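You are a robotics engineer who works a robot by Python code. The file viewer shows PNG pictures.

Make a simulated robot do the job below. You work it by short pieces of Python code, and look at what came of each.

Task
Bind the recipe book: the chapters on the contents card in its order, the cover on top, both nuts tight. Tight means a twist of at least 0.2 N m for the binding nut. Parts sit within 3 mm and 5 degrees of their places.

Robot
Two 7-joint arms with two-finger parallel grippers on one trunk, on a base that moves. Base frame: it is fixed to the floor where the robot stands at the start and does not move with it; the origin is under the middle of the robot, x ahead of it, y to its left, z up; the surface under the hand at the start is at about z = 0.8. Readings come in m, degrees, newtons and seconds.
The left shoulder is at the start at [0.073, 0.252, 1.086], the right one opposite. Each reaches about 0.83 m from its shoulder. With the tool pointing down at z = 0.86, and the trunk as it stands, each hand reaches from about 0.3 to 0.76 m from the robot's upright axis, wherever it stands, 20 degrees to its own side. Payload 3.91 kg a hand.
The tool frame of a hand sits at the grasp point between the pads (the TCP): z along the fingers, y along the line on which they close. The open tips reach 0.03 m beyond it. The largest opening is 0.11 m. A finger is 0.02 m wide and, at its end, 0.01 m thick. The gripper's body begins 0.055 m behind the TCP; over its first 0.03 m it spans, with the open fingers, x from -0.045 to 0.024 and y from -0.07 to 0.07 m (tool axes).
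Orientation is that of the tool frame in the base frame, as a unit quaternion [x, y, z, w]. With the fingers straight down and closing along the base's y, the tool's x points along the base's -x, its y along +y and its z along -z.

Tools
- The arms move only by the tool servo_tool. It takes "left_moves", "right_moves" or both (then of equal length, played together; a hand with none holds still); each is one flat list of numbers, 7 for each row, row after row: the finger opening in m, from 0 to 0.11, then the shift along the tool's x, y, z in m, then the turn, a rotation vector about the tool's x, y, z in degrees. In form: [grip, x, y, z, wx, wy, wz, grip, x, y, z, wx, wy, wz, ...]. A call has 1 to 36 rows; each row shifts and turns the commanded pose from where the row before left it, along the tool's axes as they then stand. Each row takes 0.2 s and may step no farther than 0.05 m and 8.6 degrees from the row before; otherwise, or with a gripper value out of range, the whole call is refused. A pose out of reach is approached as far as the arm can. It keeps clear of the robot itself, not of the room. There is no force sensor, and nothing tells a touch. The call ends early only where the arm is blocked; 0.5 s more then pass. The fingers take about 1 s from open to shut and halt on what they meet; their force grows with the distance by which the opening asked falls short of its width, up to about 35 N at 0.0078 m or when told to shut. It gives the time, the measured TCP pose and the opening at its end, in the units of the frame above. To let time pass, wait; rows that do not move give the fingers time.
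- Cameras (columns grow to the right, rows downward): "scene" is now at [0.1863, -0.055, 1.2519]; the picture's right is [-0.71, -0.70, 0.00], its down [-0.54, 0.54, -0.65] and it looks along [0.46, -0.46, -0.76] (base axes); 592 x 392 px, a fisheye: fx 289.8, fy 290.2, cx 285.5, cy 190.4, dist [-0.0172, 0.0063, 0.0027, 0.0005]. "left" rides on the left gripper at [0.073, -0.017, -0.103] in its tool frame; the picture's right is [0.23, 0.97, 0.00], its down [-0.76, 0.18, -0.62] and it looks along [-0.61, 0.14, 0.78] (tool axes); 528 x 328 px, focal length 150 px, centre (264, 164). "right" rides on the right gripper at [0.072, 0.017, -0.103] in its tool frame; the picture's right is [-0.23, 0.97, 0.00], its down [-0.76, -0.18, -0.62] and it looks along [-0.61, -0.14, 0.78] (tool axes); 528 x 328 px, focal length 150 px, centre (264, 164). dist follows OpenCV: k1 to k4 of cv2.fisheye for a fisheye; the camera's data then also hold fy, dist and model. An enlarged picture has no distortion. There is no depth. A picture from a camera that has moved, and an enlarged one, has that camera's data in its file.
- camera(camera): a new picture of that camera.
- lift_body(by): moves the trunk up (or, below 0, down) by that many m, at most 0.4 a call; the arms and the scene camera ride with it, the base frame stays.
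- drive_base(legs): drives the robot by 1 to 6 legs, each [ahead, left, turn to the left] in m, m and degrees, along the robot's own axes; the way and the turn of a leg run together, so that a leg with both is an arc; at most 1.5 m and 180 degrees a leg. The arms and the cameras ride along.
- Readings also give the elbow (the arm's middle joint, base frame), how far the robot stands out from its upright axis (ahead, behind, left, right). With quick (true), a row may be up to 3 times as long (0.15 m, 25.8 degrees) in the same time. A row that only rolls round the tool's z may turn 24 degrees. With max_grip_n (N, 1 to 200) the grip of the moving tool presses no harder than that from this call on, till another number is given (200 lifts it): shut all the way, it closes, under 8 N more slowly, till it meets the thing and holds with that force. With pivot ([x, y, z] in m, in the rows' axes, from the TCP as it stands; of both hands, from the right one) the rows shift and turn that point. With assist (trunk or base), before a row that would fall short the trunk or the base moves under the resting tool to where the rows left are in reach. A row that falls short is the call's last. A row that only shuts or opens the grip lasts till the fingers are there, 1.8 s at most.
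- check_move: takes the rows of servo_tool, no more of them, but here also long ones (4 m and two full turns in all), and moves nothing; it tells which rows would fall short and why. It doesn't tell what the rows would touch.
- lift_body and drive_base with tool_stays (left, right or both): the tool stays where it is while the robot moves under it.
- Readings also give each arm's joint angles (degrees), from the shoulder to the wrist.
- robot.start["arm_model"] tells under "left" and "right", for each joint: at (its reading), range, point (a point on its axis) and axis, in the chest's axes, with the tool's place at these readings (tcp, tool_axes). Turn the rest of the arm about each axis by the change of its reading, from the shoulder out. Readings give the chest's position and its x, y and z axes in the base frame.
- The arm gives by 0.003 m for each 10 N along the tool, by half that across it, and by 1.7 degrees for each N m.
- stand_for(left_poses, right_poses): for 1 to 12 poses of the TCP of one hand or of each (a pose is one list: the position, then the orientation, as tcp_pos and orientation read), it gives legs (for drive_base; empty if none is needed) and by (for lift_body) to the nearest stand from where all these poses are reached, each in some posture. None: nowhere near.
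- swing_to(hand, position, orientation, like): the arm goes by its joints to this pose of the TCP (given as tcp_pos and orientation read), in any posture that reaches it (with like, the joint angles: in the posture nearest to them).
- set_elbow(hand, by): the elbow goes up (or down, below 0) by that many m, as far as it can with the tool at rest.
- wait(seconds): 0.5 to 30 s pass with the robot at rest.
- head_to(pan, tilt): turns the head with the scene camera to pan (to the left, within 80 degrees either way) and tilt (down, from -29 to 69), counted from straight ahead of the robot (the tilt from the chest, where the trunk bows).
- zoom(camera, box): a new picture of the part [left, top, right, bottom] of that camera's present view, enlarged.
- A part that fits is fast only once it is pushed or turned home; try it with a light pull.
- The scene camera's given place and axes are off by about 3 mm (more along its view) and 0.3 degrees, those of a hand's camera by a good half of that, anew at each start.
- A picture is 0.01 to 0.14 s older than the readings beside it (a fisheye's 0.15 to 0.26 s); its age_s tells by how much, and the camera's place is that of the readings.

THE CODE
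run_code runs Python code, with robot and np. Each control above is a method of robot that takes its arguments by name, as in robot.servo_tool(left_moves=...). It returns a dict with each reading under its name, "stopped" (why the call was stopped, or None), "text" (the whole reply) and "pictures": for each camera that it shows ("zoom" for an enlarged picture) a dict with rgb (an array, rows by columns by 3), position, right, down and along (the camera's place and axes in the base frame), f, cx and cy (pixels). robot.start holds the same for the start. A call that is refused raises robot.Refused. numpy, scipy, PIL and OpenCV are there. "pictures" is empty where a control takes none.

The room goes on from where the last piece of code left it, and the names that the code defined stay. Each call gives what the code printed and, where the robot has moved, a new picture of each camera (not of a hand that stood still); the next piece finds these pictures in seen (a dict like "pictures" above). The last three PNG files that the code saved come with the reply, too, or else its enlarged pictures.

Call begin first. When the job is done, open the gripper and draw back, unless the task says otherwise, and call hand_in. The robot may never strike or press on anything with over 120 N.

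Request:
begin()

```text
The code runs in /workdir/runs/start0.
time_s: 0.0
left_tcp_pos: [0.4306, -0.0335, 1.1]
left_orientation: [-0.002, 1.0, 0.0, 0.0]
left_width: 0.11
left_joint angles: [134.5, 4.7, -70.2, 88.4, -76.0, 110.7, -91.3]
left_elbow: [0.3965, 0.2472, 1.1746]
right_tcp_pos: [0.3293, -0.4043, 1.1613]
right_orientation: [0.001, 1.0, 0.0, 0.0]
right_width: 0.1097
right_joint angles: [38.6, 115.3, 26.0, 114.1, -51.3, 107.3, -145.5]
right_elbow: [0.0796, -0.5474, 1.2421]
trunk travel left (down, up): [-0.35, 0.164]
robot x, y, heading: [0.0026, -0.0034, -0.0]
stands out: [0.485, 0.306, 0.319, 0.626]
chest position: [0.0563, 0.0, 1.0973]
chest axes: [[0.8595, 0.0, -0.5112], [0.0, 1.0, 0.0], [0.5112, 0.0, 0.8595]]
head pan, tilt: [-45.3, 49.6]
at 0 s; pictures: scene, right, left
```

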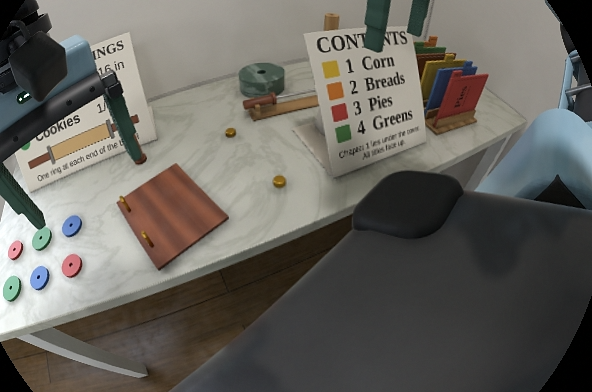

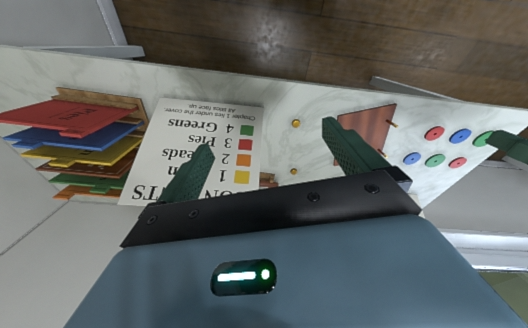

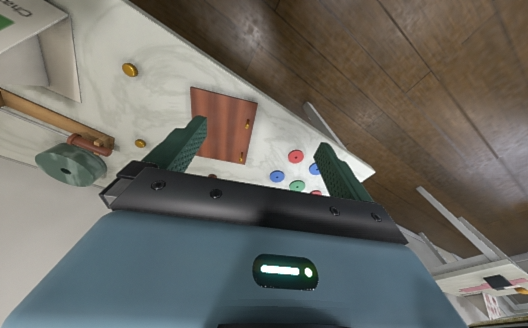

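```python
import pprint
s=robot.start
print({k:v for k,v in s.items() if k not in ('pictures','text')})
for k,p in s['pictures'].items():
    print(k,{a:b for a,b in p.items() if a!='rgb'})
z1=robot.zoom(camera='scene',box=[290,10,450,190])
z2=robot.zoom(camera='scene',box=[400,20,520,150])
z3=robot.zoom(camera='scene',box=[100,140,300,280])
print(z1['text'])
```

```text
{'stopped': None, 'time_s': 0.0, 'left_tcp_pos': [0.4306, -0.0335, 1.1], 'left_orientation': [-0.002, 1.0, 0.0, 0.0], 'left_width': 0.11, 'left_joint angles': [134.5, 4.7, -70.2, 88.4, -76.0, 110.7, -91.3], 'left_elbow': [0.3965, 0.2472, 1.1746], 'right_tcp_pos': [0.3293, -0.4043, 1.1613], 'right_orientation': [0.001, 1.0, 0.0, 0.0], 'right_width': 0.1097, 'right_joint angles': [38.6, 115.3, 26.0, 114.1, -51.3, 107.3, -145.5], 'right_elbow': [0.0796, -0.5474, 1.2421], 'trunk travel left (down, up)': [-0.35, 0.164], 'robot x, y, heading': [0.0026, -0.0034, -0.0], 'stands out': [0.485, 0.306, 0.319, 0.626], 'chest position': [0.0563, 0.0, 1.0973], 'chest axes': [[0.8595, 0.0, -0.5112], [0.0, 1.0, 0.0], [0.5112, 0.0, 0.8595]], 'head pan, tilt': [-45.3, 49.6], 'arm_model': {'left': {'at': [134.46, 4.75, -70.24, 88.43, -75.98, 110.67, -91.26], 'range': [[-66.0, 170.0], [-23.0, 147.0], [-147.0, 147.0], [2.0, 144.0], [-164.0, 164.0], [-115.0, 115.0], [-172.0, 172.0]], 'point': [[0.02, 0.182, 0.0], [0.02, 0.252, 0.0], [0.091, 0.2603, 0.0697], [0.2513, 0.2514, 0.2412], [0.2569, 0.1627, 0.2928], [0.2232, -0.0327, 0.3586], [0.2513, -0.0327, 0.3113]], 'axis': [[0.0, -1.0, 0.0], [-0.7004, 0.0, 0.7138], [-0.7113, -0.0828, -0.698], [0.6791, -0.3369, -0.6522], [0.1615, 0.9353, -0.3149], [0.8593, 0.0236, 0.511], [-0.5111, 0.0002, 0.8595]], 'slides': [False, False, False, False, False, False, False], 'tcp': [0.3203, -0.0327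, 0.1953], 'tool_axes': [[-0.8595, -0.0016, -0.5111], [-0.0013, 1.0, -0.001], [0.5111, -0.0002, -0.8595]]}, 'right': {'at': [38.59, 115.32, 25.98, 114.13, -51.28, 107.26, -145.51], 'range': [[-66.0, 170.0], [-23.0, 147.0], [-147.0, 147.0], [2.0, 144.0], [-164.0, 164.0], [-115.0, 115.0], [-172.0, 172.0]], 'point': [[0.02, -0.182, 0.0], [0.02, -0.252, 0.0], [-0.0066, -0.3422, 0.0334], [-0.0551, -0.5472, 0.1374], [-0.0052, -0.5165, 0.2218], [0.1044, -0.4036, 0.3592], [0.1325, -0.4036, 0.3119]], 'axis': [[0.0, -1.0, 0.0], [-0.7816, 0.0, -0.6237], [-0.2667, -0.9039, 0.3343], [-0.8493, 0.3844, 0.3619], [0.5249, 0.5406, 0.6575], [-0.4866, 0.8243, -0.2893], [0.5112, 0.0001, -0.8595]], 'slides': [False, False, False, False, False, False, False], 'tcp': [0.2015, -0.4036, 0.1959], 'tool_axes': [[-0.8595, 0.0001, -0.5112], [0.0001, 1.0, 0.0001], [0.5112, 0.0001, -0.8595]]}}}
scene {'position': array([ 0.1863, -0.055 ,  1.2519]), 'right': array([-0.7107, -0.7035,  0.    ]), 'down': array([-0.5355,  0.5409, -0.6486]), 'along': array([ 0.4563, -0.4609, -0.7612]), 'f': 289.8, 'cx': 285.5, 'cy': 190.4, 'fy': 290.2, 'dist': array([-0.0172,  0.0063,  0.0027,  0.0005]), 'model': 'fisheye', 'age_s': 0.237}
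right {'position': array([ 0.2572, -0.3862,  1.266 ]), 'right': array([ 2.276e-01,  9.738e-01, -5.000e-04]), 'down': array([ 0.7623, -0.1777,  0.6223]), 'along': array([ 0.6059, -0.142 , -0.7828]), 'f': 150.3, 'cx': 264.0, 'cy': 164.0, 'age_s': 0.052}
left {'position': array([ 0.3592, -0.0487,  1.2049]), 'right': array([-0.2288,  0.9735, -0.0012]), 'down': array([0.7611, 0.1796, 0.6232]), 'along': array([ 0.6068,  0.1416, -0.782 ]), 'f': 150.3, 'cx': 264.0, 'cy': 164.0, 'age_s': 0.046}
2.44 times; it has an f, cx and cy of its own
at 0 s; pictures: 002_zoom.png, 003_zoom.png, 004_zoom.png
```

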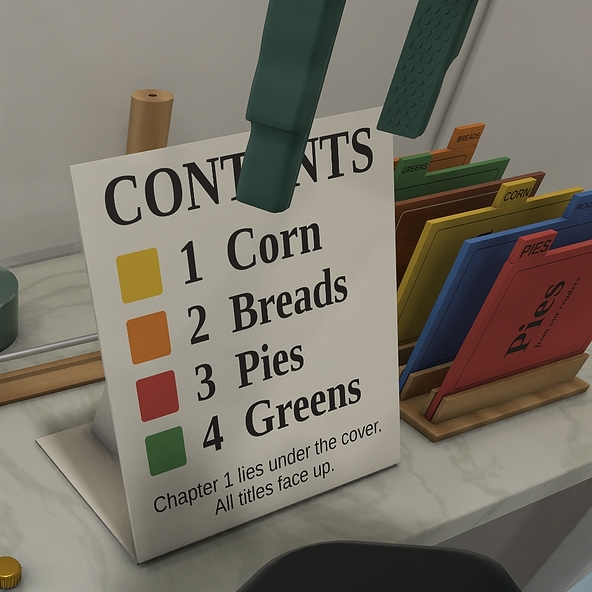

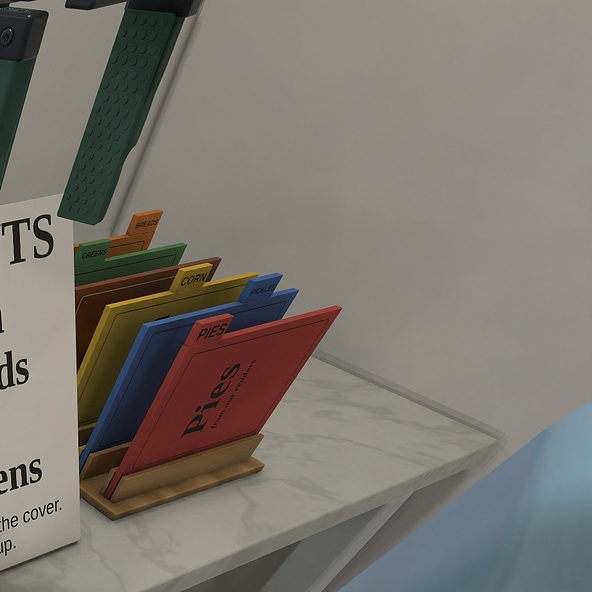

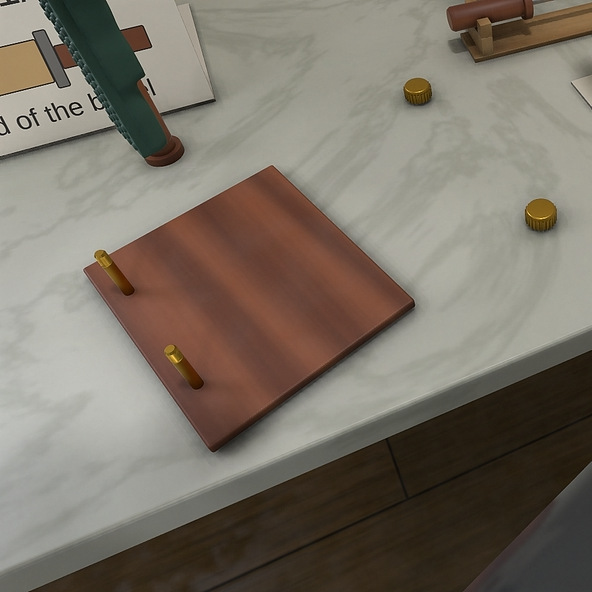

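```python
import cv2, numpy as np
from PIL import Image
from scipy.spatial.transform import Rotation as R
np.set_printoptions(precision=4,suppress=True,linewidth=150)
def ray(p,u,v):
    x=(u-p['cx'])/p['f']; y=(v-p['cy'])/p.get('fy',p['f'])
    if p.get('model')=='fisheye':
        td=np.hypot(x,y); k=p['dist']; t=td
        for _ in range(20):
            t=td/(1+k[0]*t**2+k[1]*t**4+k[2]*t**6+k[3]*t**8)
        s=np.sin(t)/max(td,1e-9); d=np.array([x*s,y*s,np.cos(t)])
    else: d=np.array([x,y,1.])
    w=d[0]*np.array(p['right'])+d[1]*np.array(p['down'])+d[2]*np.array(p['along'])
    return w/np.linalg.norm(w)
def onz(p,u,v,z):
    d=ray(p,u,v); o=np.array(p['position']); return o+d*(z-o[2])/d[2]
def proj(p,X):
    d=np.array(X)-np.array(p['position'])
    c=np.array([d@p['right'],d@p['down'],d@p['along']])
    if p.get('model')=='fisheye':
        r=np.hypot(c[0],c[1]); t=np.arctan2(r,c[2]); k=p['dist']
        td=t*(1+k[0]*t**2+k[1]*t**4+k[2]*t**6+k[3]*t**8)
        return np.array([p['cx']+p['f']*td*c[0]/r,p['cy']+p['fy']*td*c[1]/r])
    return np.array([p['cx']+p['f']*c[0]/c[2],p['cy']+p.get('fy',p['f'])*c[1]/c[2]])
def tri(obs):
    A=np.zeros((3,3));b=np.zeros(3)
    for p,u,v in obs:
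        d=ray(p,u,v);M=np.eye(3)-np.outer(d,d);A+=M;b+=M@np.array(p['position'])
    X=np.linalg.solve(A,b)
    return X,[np.round(proj(p,X)-np.array([u,v]),1).tolist() for p,u,v in obs]
S=s['pictures']
P=S['scene']
for n,(u,v) in dict(edge1=(0,335),edge2=(350,208),corner=(525,121),back=(480,92),b1=(177,164),b2=(229,217),b3=(161,269),b4=(118,204),nut1=(279,182),nut2=(230,133),rack=(437,135),rack2=(476,122),card1=(334,178),card2=(426,143),wall=(150,97),wall2=(300,75)).items():
    print(n,onz(P,u,v,0.8))
print(tri([(P,279,182),(S['left'],129,70),(S['right'],296,123)]))
print(tri([(P,230,133),(S['left'],140,143),(S['right'],294,171)]))
print({a:b for a,b in z3['pictures']['zoom'].items() if a!='rgb'})
```

```text
edge1 [0.6034 0.3784 0.8   ]
edge2 [ 0.3341 -0.3861  0.8   ]
corner [ 0.0438 -1.2368  0.8   ]
back [ 0.2654 -1.2534  0.8   ]
b1 [ 0.6961 -0.2068  0.8   ]
b2 [ 0.4873 -0.2041  0.8   ]
b3 [ 0.4858 -0.0393  0.8   ]
b4 [ 0.6944 -0.0379  0.8   ]
nut1 [ 0.4832 -0.3355  0.8   ]
nut2 [ 0.6925 -0.3655  0.8   ]
rack [ 0.2978 -0.7747  0.8   ]
rack2 [ 0.2197 -0.9787  0.8   ]
card1 [ 0.4077 -0.4268  0.8   ]
card2 [ 0.3075 -0.7103  0.8   ]
wall [ 1.0695 -0.301   0.8   ]
wall2 [ 0.7833 -0.7279  0.8   ]
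(array([ 0.4727, -0.3307,  0.8115]), [[1.8, 0.2], [1.0, 0.5], [0.5, 0.7]])
(array([ 0.673 , -0.3582,  0.8125]), [[1.7, 0.7], [0.5, 0.7], [0.4, 0.4]])
{'position': array([ 0.1863, -0.055 ,  1.2519]), 'right': array([-0.7107, -0.7035,  0.    ]), 'down': array([-0.5355,  0.5409, -0.6486]), 'along': array([ 0.4563, -0.4609, -0.7612]), 'f': 709.2, 'cx': 555.1, 'cy': 235.1, 'age_s': 0.237}
at 0 s; pictures: none, as the robot has not moved
```

```python
def save(p,name,scale=1):
    im=Image.fromarray(np.asarray(p['rgb']).astype(np.uint8))
    if scale!=1: im=im.resize((int(im.width*scale),int(im.height*scale)),Image.LANCZOS)
    im.save(name)
r=robot.head_to(pan=10,tilt=40); a=robot.camera(camera='scene')['pictures']['scene']; save(a,'a.png',1.5)
r=robot.head_to(pan=-75,tilt=30); b=robot.camera(camera='scene')['pictures']['scene']; save(b,'b.png',1.5)
r=robot.head_to(pan=-15,tilt=45)
print(r['text'])
```

```text
time_s: 5.3
left_tcp_pos: [0.4306, -0.0335, 1.1]
left_orientation: [-0.002, 1.0, 0.0, 0.0]
left_width: 0.11
left_joint angles: [134.5, 4.7, -70.2, 88.4, -76.0, 110.7, -91.3]
left_elbow: [0.3965, 0.2472, 1.1746]
right_tcp_pos: [0.3293, -0.4043, 1.1613]
right_orientation: [0.001, 1.0, 0.0, 0.0]
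right_width: 0.1097
right_joint angles: [38.6, 115.3, 26.0, 114.1, -51.3, 107.3, -145.5]
right_elbow: [0.0796, -0.5474, 1.2421]
trunk travel left (down, up): [-0.35, 0.164]
robot x, y, heading: [0.0026, -0.0034, -0.0]
stands out: [0.485, 0.306, 0.319, 0.626]
chest position: [0.0563, 0.0, 1.0973]
chest axes: [[0.8595, 0.0, -0.5112], [0.0, 1.0, 0.0], [0.5112, 0.0, 0.8595]]
head pan, tilt: [-15.1, 45.0]
at 5 s; pictures: scene, a.png, b.png
```

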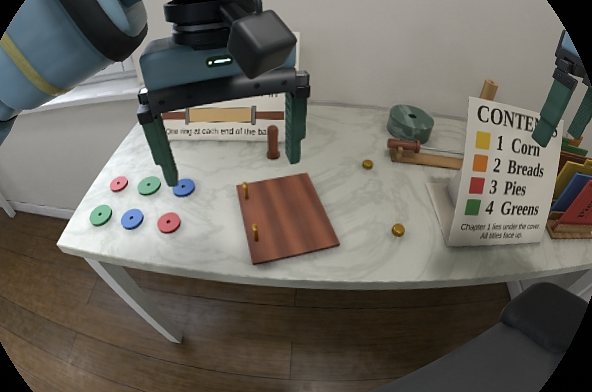

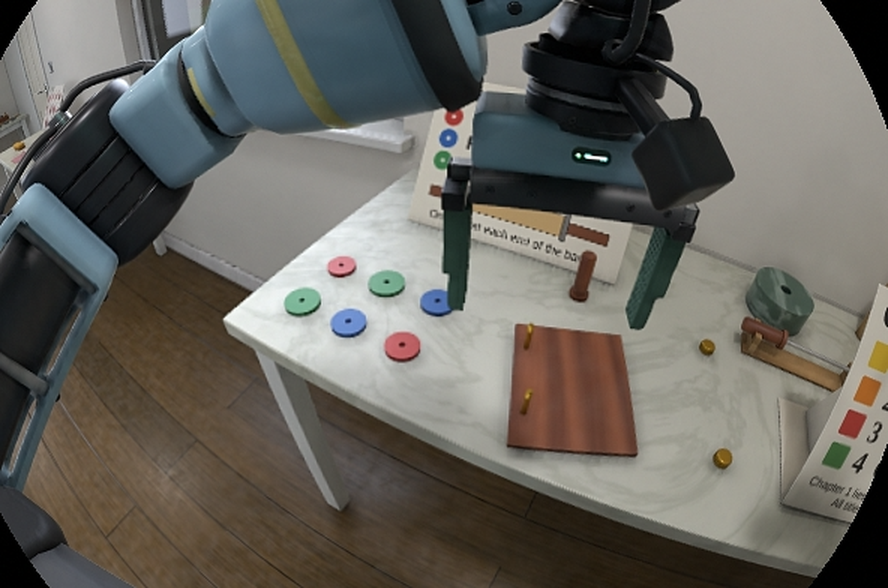

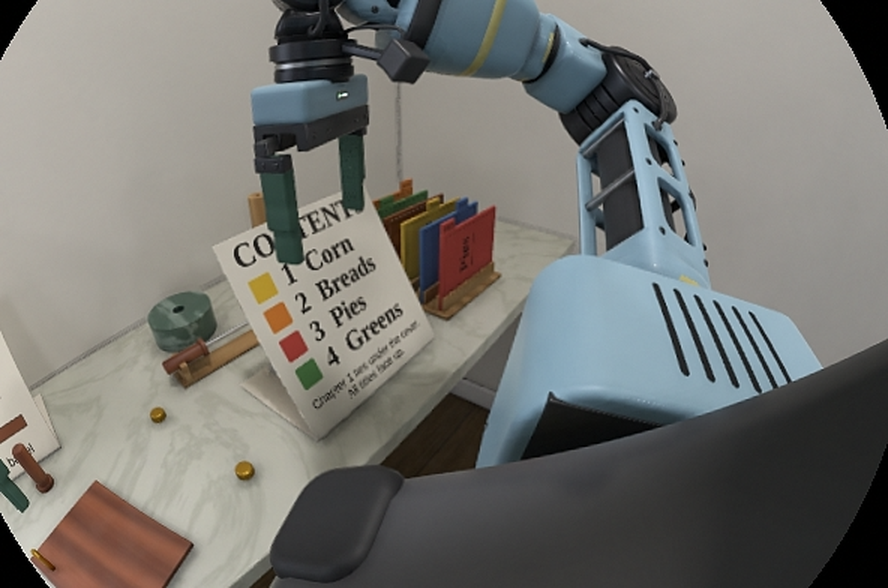

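```python
def zoom(cam,box,name=None,scale=1):
    p=robot.zoom(camera=cam,box=[int(round(b)) for b in box])['pictures']['zoom']
    if name: save(p,name,scale)
    return p
zb=zoom('scene',[225,160,345,280])
zp=zoom('scene',[222,178,282,248])
zn=zoom('scene',[375,205,425,255])
print(zb['f'],zp['f'],zn['f'],zb['position'])
```

```text
1360.3 2208.4 2208.4 [ 0.2104 -0.0212  1.2582]
at 5 s; pictures: 011_zoom.png, 012_zoom.png, 013_zoom.png
```

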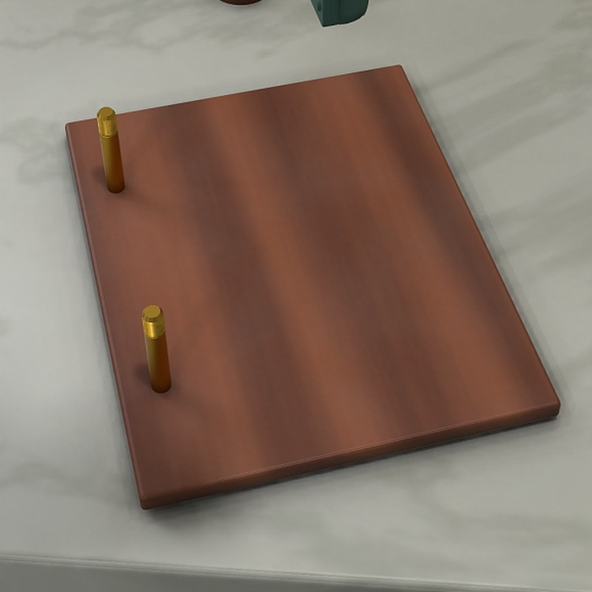

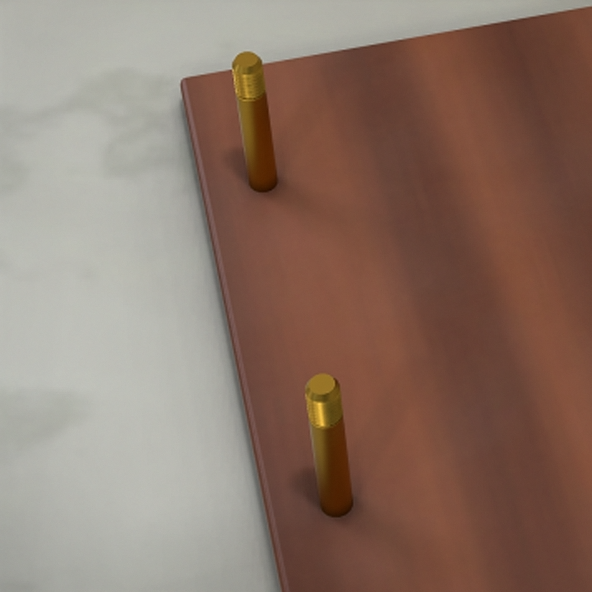

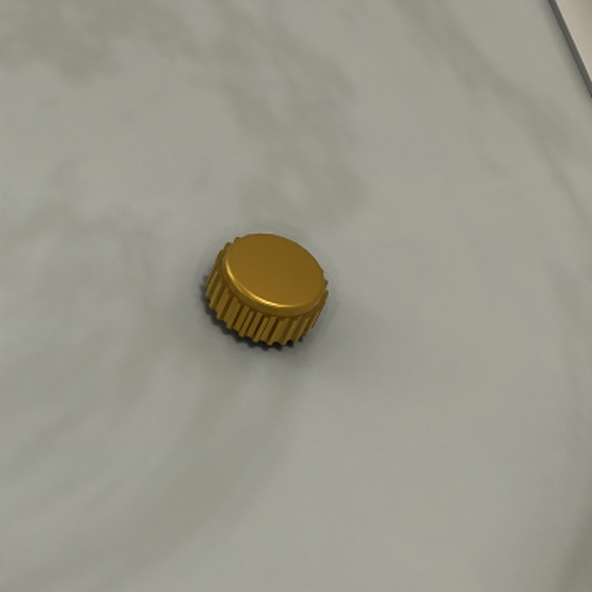

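```python
from scipy.spatial.transform import Slerp
ST={}
def upd(r):
    for k,v in r.items():
        if k not in('pictures','text'): ST[k]=v
    return r
upd(r)
def pose(h):
    return np.array(ST[h+'_tcp_pos'],float), R.from_quat(ST[h+'_orientation'])
GRIP={'left':0.11,'right':0.11}
CMD={}
def rows_for(p0,R0,wps,grip,dmax=0.04,amax=7.5):
    rows=[];p=np.array(p0,float);Rc=R0
    for wp in wps:
        p1,R1=np.array(wp[0],float),wp[1]
        g=wp[2] if len(wp)>2 else grip
        grip=g
        ang=np.degrees((Rc.inv()*R1).magnitude()); d=np.linalg.norm(p1-p)
        n=max(1,int(np.ceil(max(d/dmax,ang/amax))))
        rv=(Rc.inv()*R1).as_rotvec()/n; dp=(p1-p)/n
        for i in range(n):
            rows.append([g,*Rc.inv().apply(dp),*np.degrees(rv)])
            Rc=Rc*R.from_rotvec(rv); p=p+dp
    return rows
def flat(rows): return [float(x) for r_ in rows for x in r_]
def status(h):
    p,Rr=pose(h)
    print(h,'tcp',p,'z',Rr.as_matrix()[:,2].round(3),'y',Rr.as_matrix()[:,1].round(3),'w',ST[h+'_width'],'j',ST[h+'_joint angles'],'elb',ST[h+'_elbow'])
def go(h,wps,grip=None,dmax=0.04,amax=7.5,usecmd=False,verbose=True,**kw):
    if grip is None: grip=GRIP[h]
    p0,R0=CMD[h] if (usecmd and h in CMD) else pose(h)
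    rows=rows_for(p0,R0,wps,grip,dmax,amax)
    for i in range(0,len(rows),36):
        r=upd(robot.servo_tool(**{h+'_moves':flat(rows[i:i+36])},**kw))
        GRIP[h]=rows[i:i+36][-1][0]
        if r['stopped']:
            print('STOPPED',r['stopped']); CMD.pop(h,None); status(h); return r
    CMD[h]=(np.array(wps[-1][0],float),wps[-1][1])
    if verbose:
        p,Rr=pose(h); print('err mm',((p-CMD[h][0])*1000).round(1),'deg',np.degrees((Rr*CMD[h][1].inv()).as_rotvec()).round(2)); status(h)
    return r
def chk(h,wps,grip=None):
    p0,R0=pose(h)
    rows=rows_for(p0,R0,wps,GRIP[h] if grip is None else grip,dmax=10,amax=170)
    r=robot.check_move(**{h+'_moves':flat(rows)}); print(r['text']); return r
def Raxes(z,y):
    z=np.array(z,float);z/=np.linalg.norm(z);y=np.array(y,float);y-=z*(y@z);y/=np.linalg.norm(y)
    return R.from_matrix(np.c_[np.cross(y,z),y,z])
RD=R.from_quat([0,1,0,0])
def Rz(d): return R.from_euler('z',d,degrees=True)
def Ry(d): return R.from_euler('y',d,degrees=True)
def Rx(d): return R.from_euler('x',d,degrees=True)
r=chk('left',[([0.52,-0.03,0.97],Ry(20)*RD)])
```

```text
every row is in reach
at 5 s; pictures: scene
```

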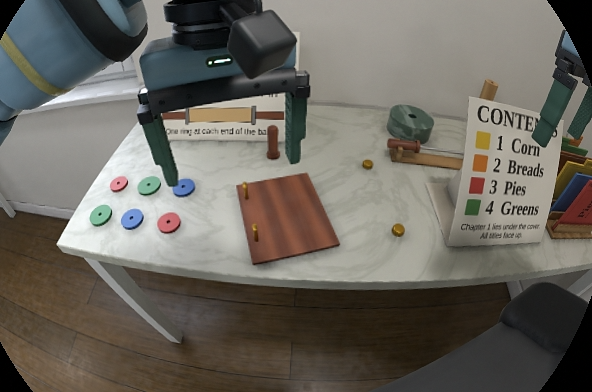

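```python
r=go('left',[([0.56,-0.09,0.95],RD)])
print(r['text'])
L1=r['pictures']['left']
```

```text
err mm [ 1.4  1.9 -0.9] deg [0.11 0.11 0.11]
left tcp [ 0.5614 -0.0881  0.9491] z [-0.002  0.002 -1.   ] y [-0.002  1.     0.002] w 0.11 j [127.9, -8.8, -90.9, 54.2, -83.2, 92.6, -116.9] elb [0.396, 0.1714, 1.1229]
time_s: 7.0
left_tcp_pos: [0.5614, -0.0881, 0.9491]
left_orientation: [-0.001, 1.0, 0.001, -0.001]
left_width: 0.11
left_joint angles: [127.9, -8.8, -90.9, 54.2, -83.2, 92.6, -116.9]
left_elbow: [0.396, 0.1714, 1.1229]
right_tcp_pos: [0.3294, -0.4043, 1.1614]
right_orientation: [0.001, 1.0, 0.0, 0.0]
right_width: 0.1097
right_joint angles: [38.8, 115.6, 26.2, 113.8, -51.0, 107.5, -145.6]
right_elbow: [0.0786, -0.5471, 1.2396]
left joints allow a turn about the tool's z of: [50.0, -290.0]
trunk travel left (down, up): [-0.35, 0.164]
robot x, y, heading: [0.0026, -0.0034, -0.0]
stands out: [0.611, 0.307, 0.315, 0.626]
chest position: [0.0567, -0.0003, 1.0942]
chest axes: [[0.858, 0.0001, -0.5137], [0.0, 1.0, 0.0001], [0.5137, 0.0, 0.858]]
head pan, tilt: [-15.1, 45.0]
Traceback (most recent call last):
  File "code6", line 3, in <module>
    L1=r['pictures']['left']
       ~~~~~~~~~~~~~^^^^^^^^
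KeyError: 'left'
at 7 s; pictures: scene, left
```

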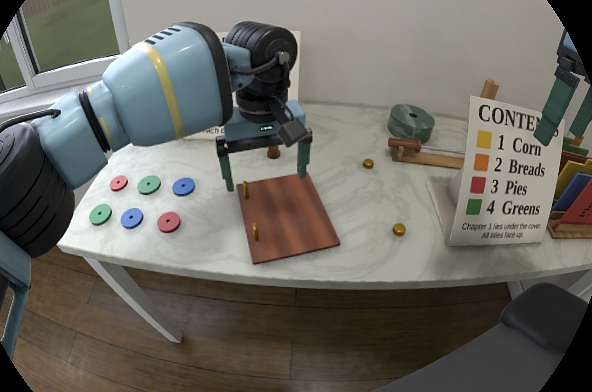

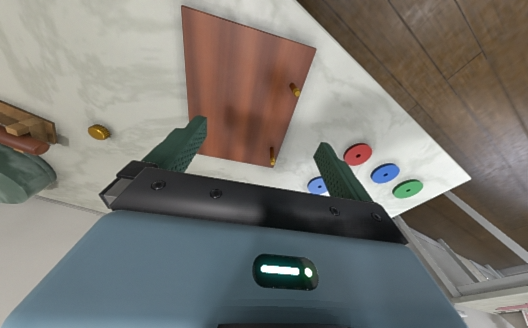

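```python
L1=zoom('left',[240,70,340,170])
L1b=zoom('left',[165,0,345,180])
print(L1['f'],L1['position'],L1['rgb'].shape)
```

```text
493.0 [ 0.4879 -0.1034  1.0518] (328, 528, 3)
at 7 s; pictures: 018_zoom.png, 019_zoom.png
```

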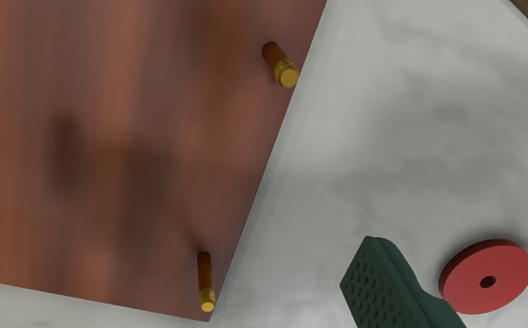

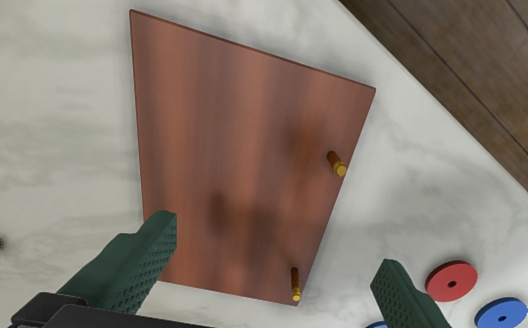

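```python
print('near top',tri([(zp,321,383),(L1,289,78)]))
print('far top',tri([(zp,247,59),(L1,207,307)]))
print('near base',tri([(zp,336,505),(L1,271,50)]))
print('far base',tri([(zp,263,182),(L1,204,257)]))
print('corner NL',tri([(zb,141,499),(L1b,375,91)]))
print('corner NR',tri([(zb,560,402),(L1b,130,12)]))
print('corner FL',tri([(zb,66,124),(L1b,297,305)]))
for uv in [(141,499),(560,402),(66,124),(402,65)]: print(onz(zb,*uv,0.81))
print(onz(zn,275,269,0.814), onz(zn,222,269,0.814),onz(zn,327,280,0.814))
```

```text
near top (array([ 0.524 , -0.0521,  0.8614]), [[8.8, 3.4], [4.1, 4.4]])
far top (array([ 0.6345, -0.053 ,  0.86  ]), [[6.5, 6.4], [2.1, 4.3]])
near base (array([ 0.5235, -0.052 ,  0.8151]), [[7.8, 2.4], [3.3, 3.3]])
far base (array([ 0.633 , -0.0529,  0.8154]), [[6.5, 4.5], [2.2, 3.2]])
corner NL (array([ 0.4786, -0.0356,  0.8117]), [[5.2, 1.5], [2.0, 2.1]])
corner NR (array([ 0.4768, -0.1984,  0.8155]), [[0.3, -0.1], [0.2, 0.0]])
corner FL (array([ 0.6794, -0.0373,  0.8139]), [[4.5, 4.7], [1.1, 2.4]])
[ 0.4807 -0.0339  0.81  ]
[ 0.4801 -0.2005  0.81  ]
[ 0.6873 -0.0359  0.81  ]
[ 0.6858 -0.2029  0.81  ]
[ 0.4754 -0.332   0.814 ] [ 0.4789 -0.3192  0.814 ] [ 0.469  -0.3426  0.814 ]
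at 7 s; pictures: none, as the robot has not moved
```

```python
r=go('left',[([0.50,-0.03,1.10],RD),([0.40,0.22,1.12],RD)])
upd(robot.head_to(pan=-80,tilt=10)); a=robot.camera(camera='scene')['pictures']['scene']; save(a,'a.png',1.5)
upd(robot.head_to(pan=-30,tilt=35))
```

```text
err mm [ 0.6 -1.8  0.6] deg [-0.11 -0.11 -0.46]
left tcp [0.4006 0.2182 1.1206] z [ 0.002 -0.002 -1.   ] y [ 0.008  1.    -0.002] w 0.11 j [146.8, 48.9, -79.6, 114.7, -60.6, 108.7, -108.1] elb [0.2836, 0.4817, 1.1979]
at 13 s; pictures: scene, left, a.png
```

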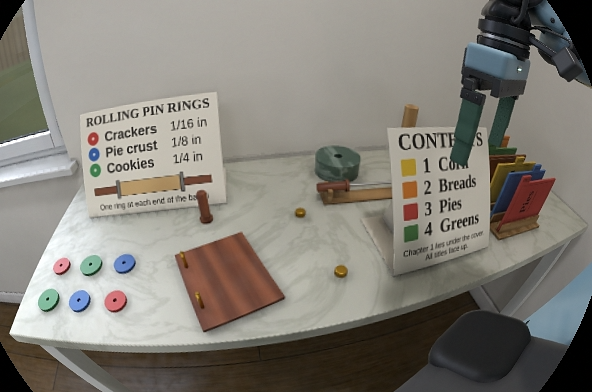

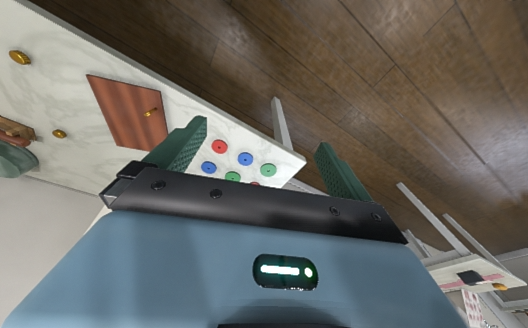

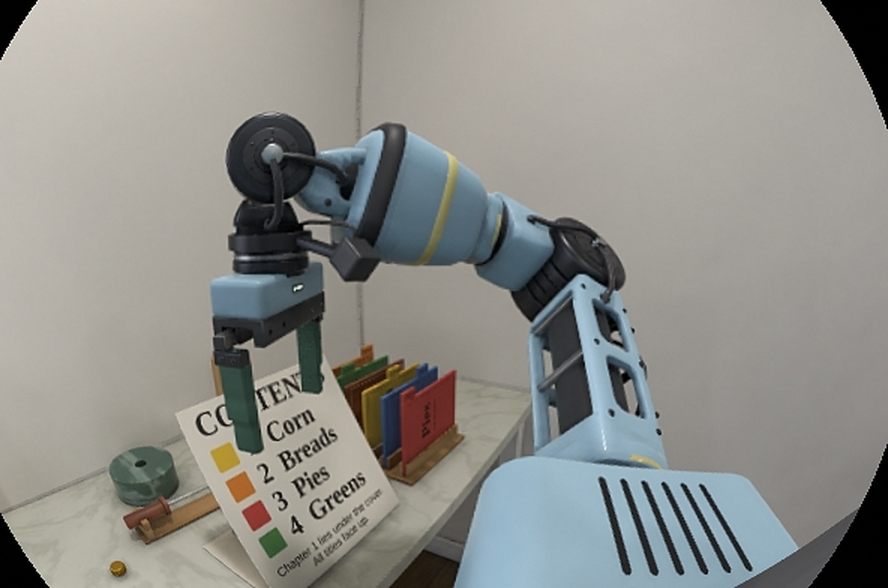

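```python
Z1=z1['pictures']['zoom']; Z2=z2['pictures']['zoom']
print('card TR',tri([(Z2,72,193),(S['right'],119,205)]))
print('card BR',tri([(Z1,398,465),(S['right'],159,98)]))
print('card BL',tri([(Z1,138,562),(S['right'],263,108)]))
T,_=tri([(Z2,72,193),(S['right'],119,205)])
print('card TL',onz(Z1,71,165,T[2]))
print('pies TR',tri([(Z2,341,307),(S['right'],1,113)]))
print('pies TL',tri([(Z2,183,343),(S['right'],85,137)]))
tn=np.array([0.945,-0.327,0]); tl=np.array([0.327,0.945,0])
AM=s['arm_model']
def fk(h,q):
    m=AM[h]; Rr=np.eye(3); t=np.zeros(3); pts=[]
    for i in range(7):
        a=np.array(m['axis'][i]); a/=np.linalg.norm(a); p=np.array(m['point'][i])
        pts.append(Rr@p+t)
        Ri=R.from_rotvec(a*np.radians(q[i]-m['at'][i])).as_matrix()
        t=t+Rr@(p-Ri@p); Rr=Rr@Ri
    return Rr@np.array(m['tcp'])+t, Rr@np.array(m['tool_axes']).T, np.array(pts)
def chest(): return np.array(ST['chest position']), np.array(ST['chest axes']).T
for h in('left','right'):
    p,Rm,pts=fk(h,ST[h+'_joint angles']); c,C=chest()
    print(c+C@p, ST[h+'_tcp_pos']); print((C@Rm).round(3)); print((c+pts@C.T))
```

```text
card TR (array([ 0.4448, -0.7436,  1.0721]), [[-0.4, -0.3], [-0.1, -0.2]])
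card BR (array([ 0.308 , -0.7177,  0.7955]), [[0.8, 0.3], [0.2, 0.2]])
card BL (array([ 0.4051, -0.4234,  0.8034]), [[1.7, 1.2], [0.2, 0.6]])
card TL [ 0.5414 -0.4639  1.0721]
pies TR (array([ 0.2394, -0.8557,  1.0069]), [[-7.4, 0.7], [-4.8, -2.1]])
pies TL (array([ 0.3252, -0.8177,  0.962 ]), [[0.9, 0.2], [0.4, 0.2]])
[0.3994 0.2175 1.1203] [0.3999, 0.217, 1.1188]
[[-1.     0.006  0.003]
 [ 0.006  1.    -0.001]
 [-0.003 -0.001 -1.   ]]
[[0.0736 0.1816 1.0861]
 [0.0736 0.2516 1.0861]
 [0.1326 0.3267 1.1151]
 [0.2879 0.4826 1.1973]
 [0.3393 0.4062 1.243 ]
 [0.3988 0.2175 1.3103]
 [0.3989 0.2175 1.2552]]
[ 0.3297 -0.4042  1.1618] [0.3293, -0.4043, 1.1613]
[[-1.     0.001  0.   ]
 [ 0.001  1.     0.   ]
 [-0.    -0.    -1.   ]]
[[ 0.0736 -0.1824  1.0861]
 [ 0.0736 -0.2524  1.0861]
 [ 0.0678 -0.3426  1.1283]
 [ 0.0793 -0.5476  1.2425]
 [ 0.1653 -0.517   1.2895]
 [ 0.3297 -0.4042  1.3517]
 [ 0.3297 -0.4042  1.2967]]
at 13 s; pictures: none, as the robot has not moved
```

```python
r=upd(robot.drive_base(legs=[[0,0,-19],[0,-0.35,0]]))
print(r['text'])
upd(robot.head_to(pan=-30,tilt=32))
```

```text
time_s: 18.1
left_tcp_pos: [0.3322, -0.2561, 1.1195]
left_orientation: [0.167, 0.986, -0.001, 0.001]
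left_width: 0.11
left_joint angles: [146.9, 48.8, -79.6, 114.7, -60.6, 108.7, -107.9]
left_elbow: [0.3107, 0.0268, 1.1961]
right_tcp_pos: [0.0652, -0.8237, 1.1606]
right_orientation: [0.163, 0.987, 0.0, -0.001]
right_width: 0.1097
right_joint angles: [38.6, 115.3, 26.0, 114.1, -51.3, 107.3, -145.5]
right_elbow: [-0.2185, -0.8794, 1.2398]
trunk travel left (down, up): [-0.35, 0.165]
robot x, y, heading: [-0.114, -0.3358, -18.7]
stands out: [0.445, 0.306, 0.552, 0.626]
chest position: [-0.0622, -0.3514, 1.0965]
chest axes: [[0.8133, -0.2774, -0.5114], [0.3224, 0.9466, -0.0007], [0.4843, -0.1643, 0.8594]]
head pan, tilt: [-29.9, 35.0]
at 19 s; pictures: scene, right, left
```

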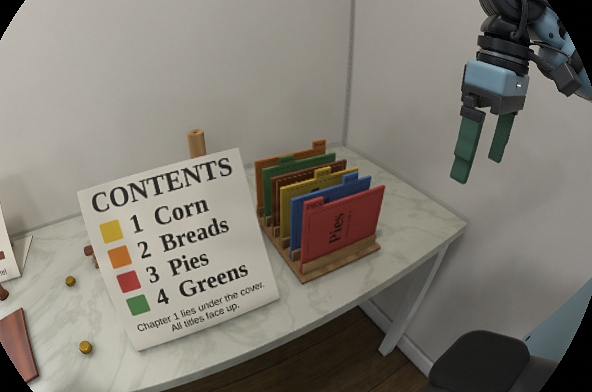

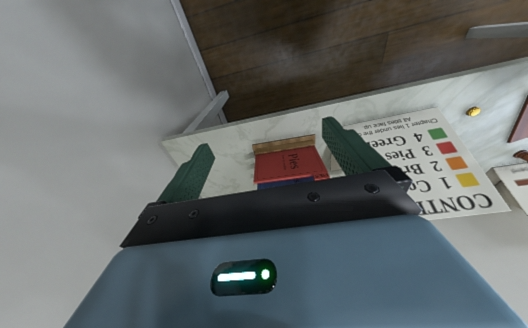

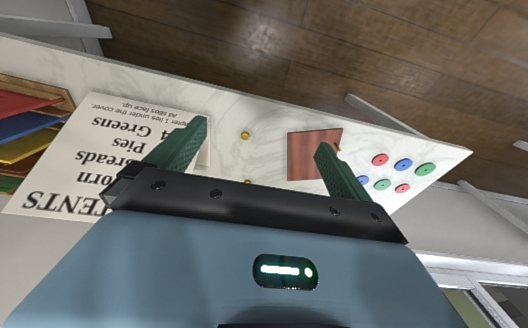

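```python
RK1=zoom('scene',[245,130,400,285])
RK2=zoom('scene',[250,132,390,222])
print(RK1['position'])
RT=Rz(-19)*RD
tgt=0.60*tn-0.74*tl+np.array([0,0,1.13])
print(tgt)
r=chk('right',[(tgt,RT)])
```

```text
[ 0.0682 -0.4449  1.2775]
[ 0.325  -0.8955  1.13  ]
every row is in reach
at 19 s; pictures: scene, 028_zoom.png, 029_zoom.png
```

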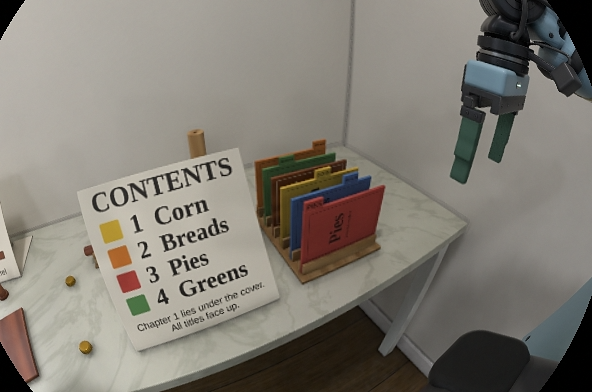

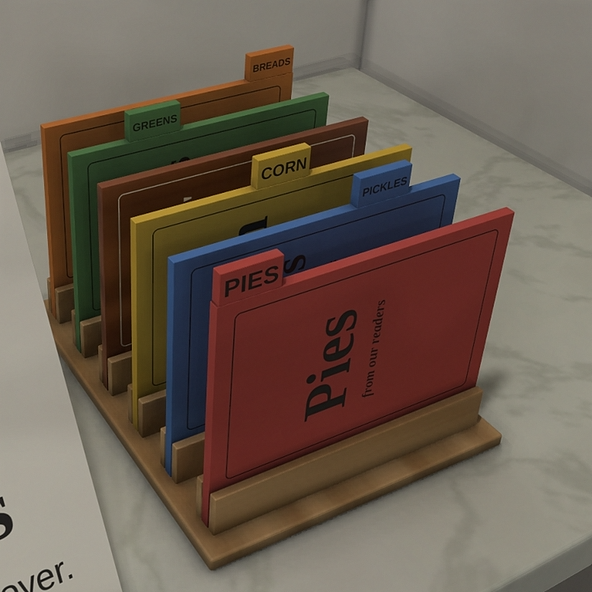

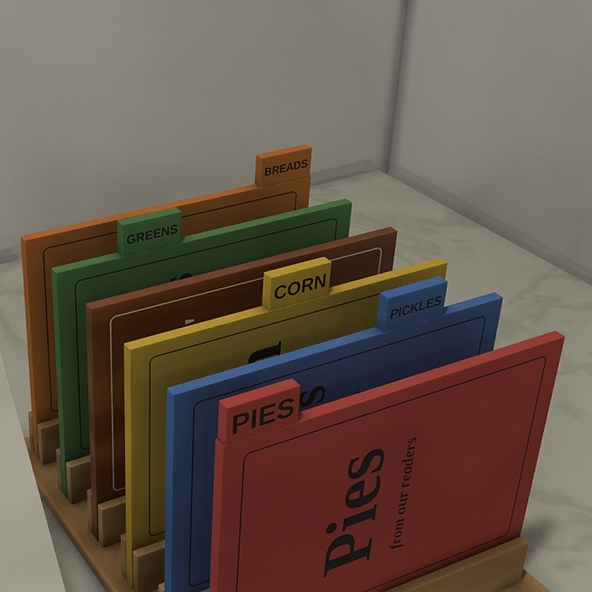

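```python
r=go('right',[(tgt+0.03*tn,RT)])
```

```text
err mm [-2.4  2.8  1.9] deg [-0.13 -0.09 -0.  ]
right tcp [ 0.351  -0.9025  1.1319] z [ 0.002 -0.002 -1.   ] y [ 0.326  0.946 -0.002] w 0.1097 j [-29.2, 146.7, 71.9, 45.0, -71.8, 106.6, -169.5] elb [0.0674, -0.8301, 1.2242]
at 22 s; pictures: scene, right
```

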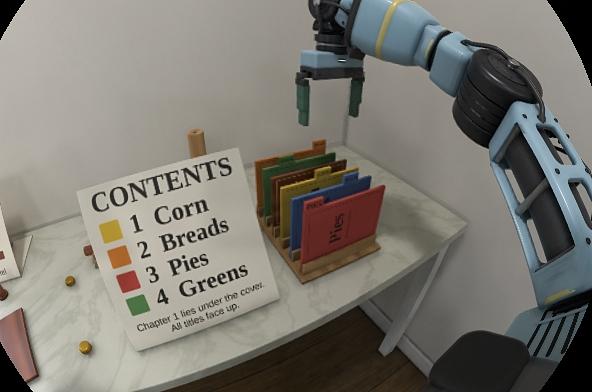

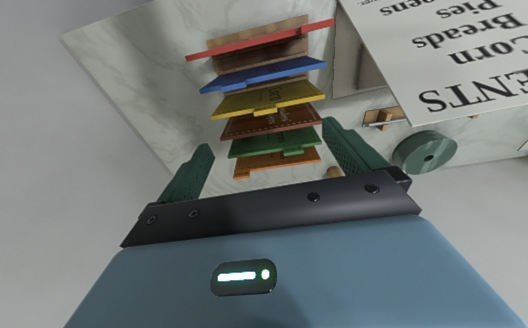

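```python
RH1=zoom('right',[180,5,345,105],'a.png',2)
RH2=zoom('right',[200,90,345,185],'b.png',2)
save(RK2,'c.png',2)
print(RH1['position'])
```

```text
[ 0.2885 -0.8612  1.2351]
at 22 s; pictures: a.png, b.png, c.png
```

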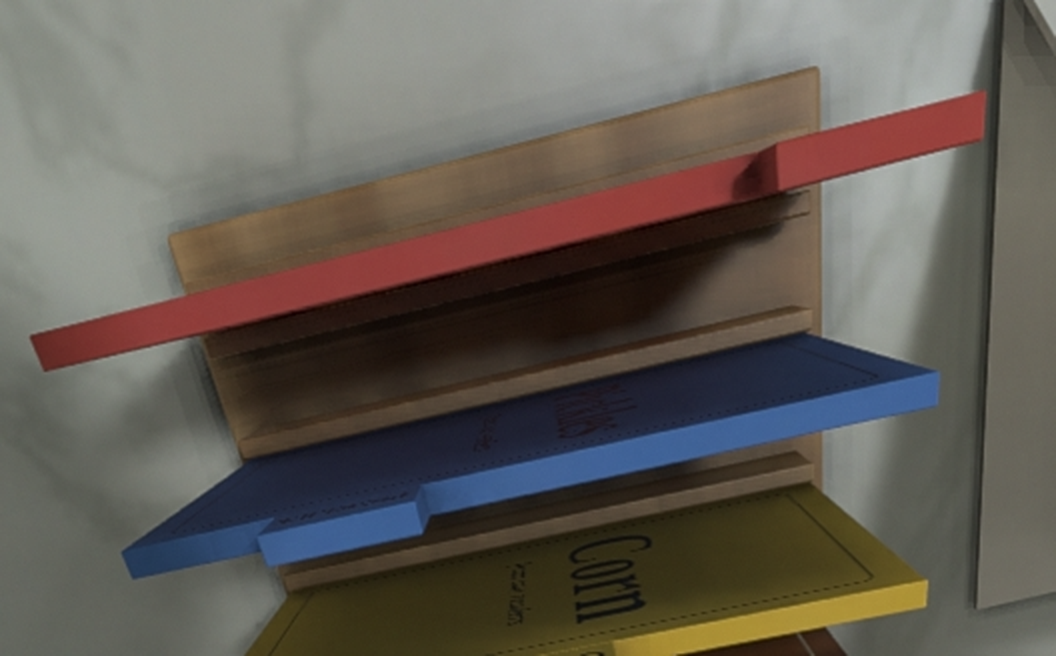

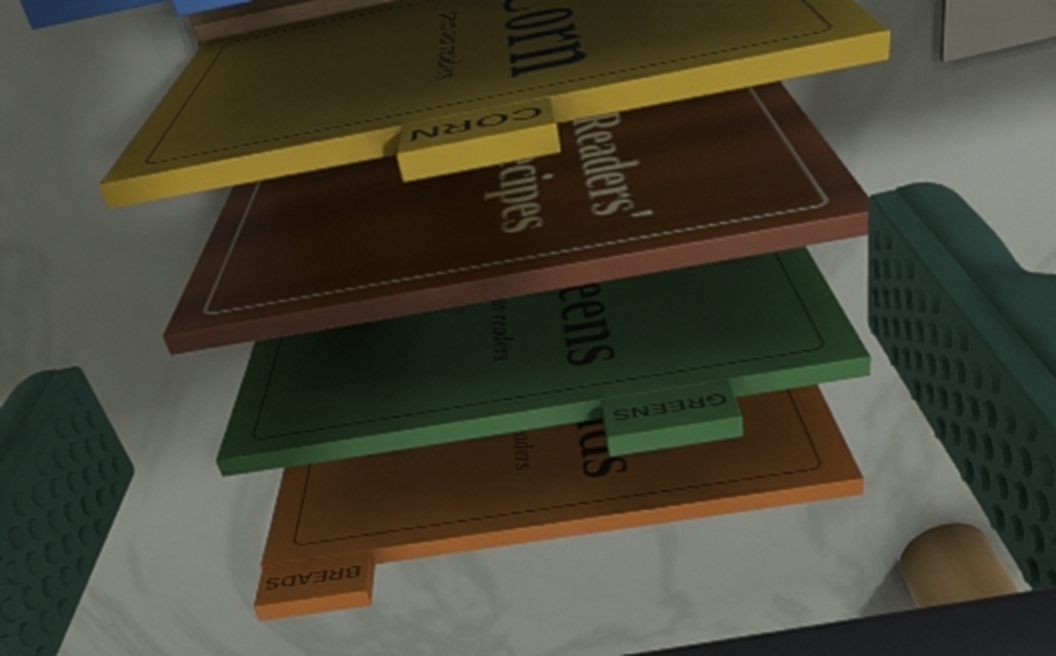

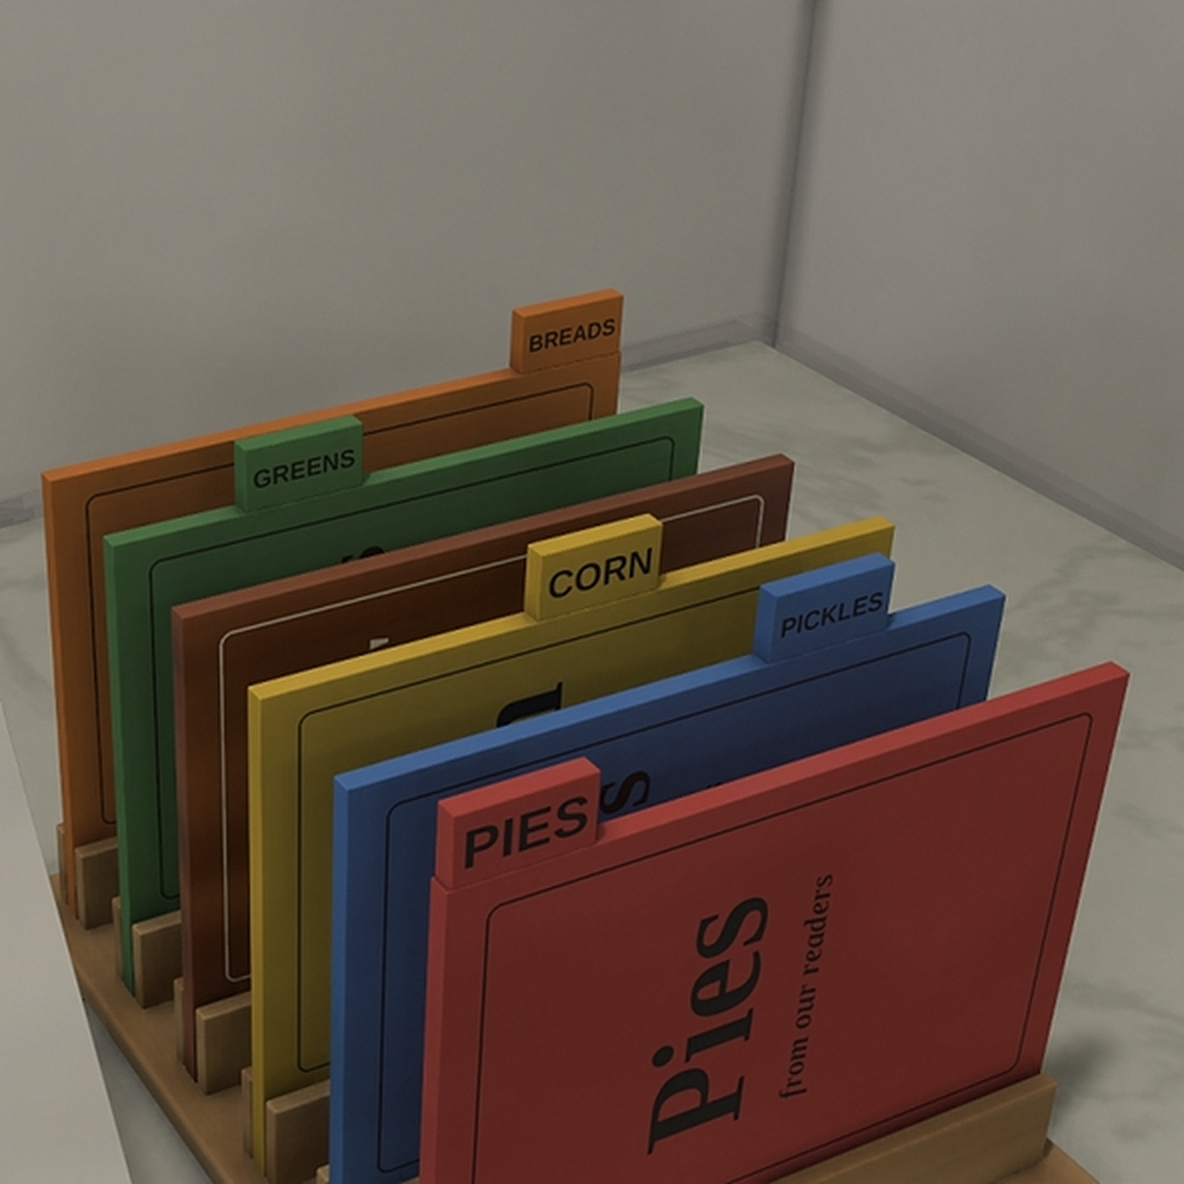

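```python
C={'breads':[((52,480),RH2,(862,478)),((620,353),RH2,(262,563))],
'greens':[((114,546),RH2,(870,357)),((704,405),RH2,(218,459))],
'cover':[((184,618),RH2,(870,210)),((795,462),RH2,(165,333))],
'corn':[((261,700),RH2,(889,31)),((895,524),RH2,(101,184))],
'pickles':[((348,788),RH1,(938,372)),((1005,594),RH1,(122,551))],
'pies':[((456,813),RH1,(986,91)),((1130,672),RH1,(31,337))]}
RC={}
for k,v in C.items():
    out=[]
    for a_,pp,b_ in v:
        X,e=tri([(RK2,a_[0]/2,a_[1]/2),(pp,b_[0]/2,b_[1]/2)]); out.append(X)
        print(k,X,e,'n,l',round(X@tn,4),round(X@tl,4))
    RC[k]=out; d=out[0]-out[1]; print('   len',np.linalg.norm(d),'ang',np.degrees(np.arctan2(d[1],d[0]))-90)
print(onz(RH1,31/2,337/2,0.965)-onz(RH1,44/2,372/2,0.965))
print(onz(RH1,938/2,372/2,0.965)-onz(RH1,938/2,403/2,0.965))
print('wall',onz(RK2,775/2,345/2,0.8)@tl, onz(seen['scene'],467,224,0.8)@tl)
```

```text
breads [ 0.524  -0.8605  0.972 ] [[1.9, 1.6], [1.7, 1.7]] n,l 0.7766 -0.6418
breads [ 0.4489 -1.0428  0.975 ] [[1.8, 0.5], [1.6, 0.9]] n,l 0.7652 -0.8387
   len 0.19721009771773945 ang -22.409449121881693
greens [ 0.4823 -0.844   0.9717] [[1.7, 1.3], [1.6, 1.4]] n,l 0.7317 -0.6399
greens [ 0.4076 -1.0273  0.9746] [[1.0, 0.1], [0.9, 0.5]] n,l 0.7211 -0.8375
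   len 0.1979074452667854 ang -22.175194849672295
cover [ 0.4402 -0.829   0.9705] [[3.1, 2.0], [2.9, 2.4]] n,l 0.6871 -0.6394
cover [ 0.3657 -1.0111  0.9746] [[0.8, 0.0], [0.8, 0.3]] n,l 0.6762 -0.8359
   len 0.19676329793966868 ang -22.250366077693258
corn [ 0.3979 -0.8112  0.9713] [[1.8, 0.9], [1.8, 1.4]] n,l 0.6413 -0.6364
corn [ 0.3245 -0.9956  0.9742] [[0.5, -0.1], [0.5, 0.2]] n,l 0.6322 -0.8348
   len 0.19854911482358584 ang -21.718171309715103
pickles [ 0.3557 -0.795   0.9719] [[2.4, 1.0], [2.2, 1.7]] n,l 0.5961 -0.6349
pickles [ 0.2828 -0.98    0.9736] [[0.8, -0.1], [0.8, 0.3]] n,l 0.5878 -0.8336
   len 0.19887327400421853 ang -21.489851447316042
pies [ 0.3131 -0.7796  0.9923] [[2.1, 0.7], [2.0, 1.8]] n,l 0.5508 -0.6344
pies [ 0.2411 -0.9645  0.9729] [[0.1, -0.1], [0.0, -0.0]] n,l 0.5432 -0.8326
   len 0.19931820777575748 ang -21.293393862567584
[-0.0061  0.0028  0.    ]
[-0.006   0.0019  0.    ]
wall -1.1683260554686898 -1.1536822041680366
at 22 s; pictures: none, as the robot has not moved
```

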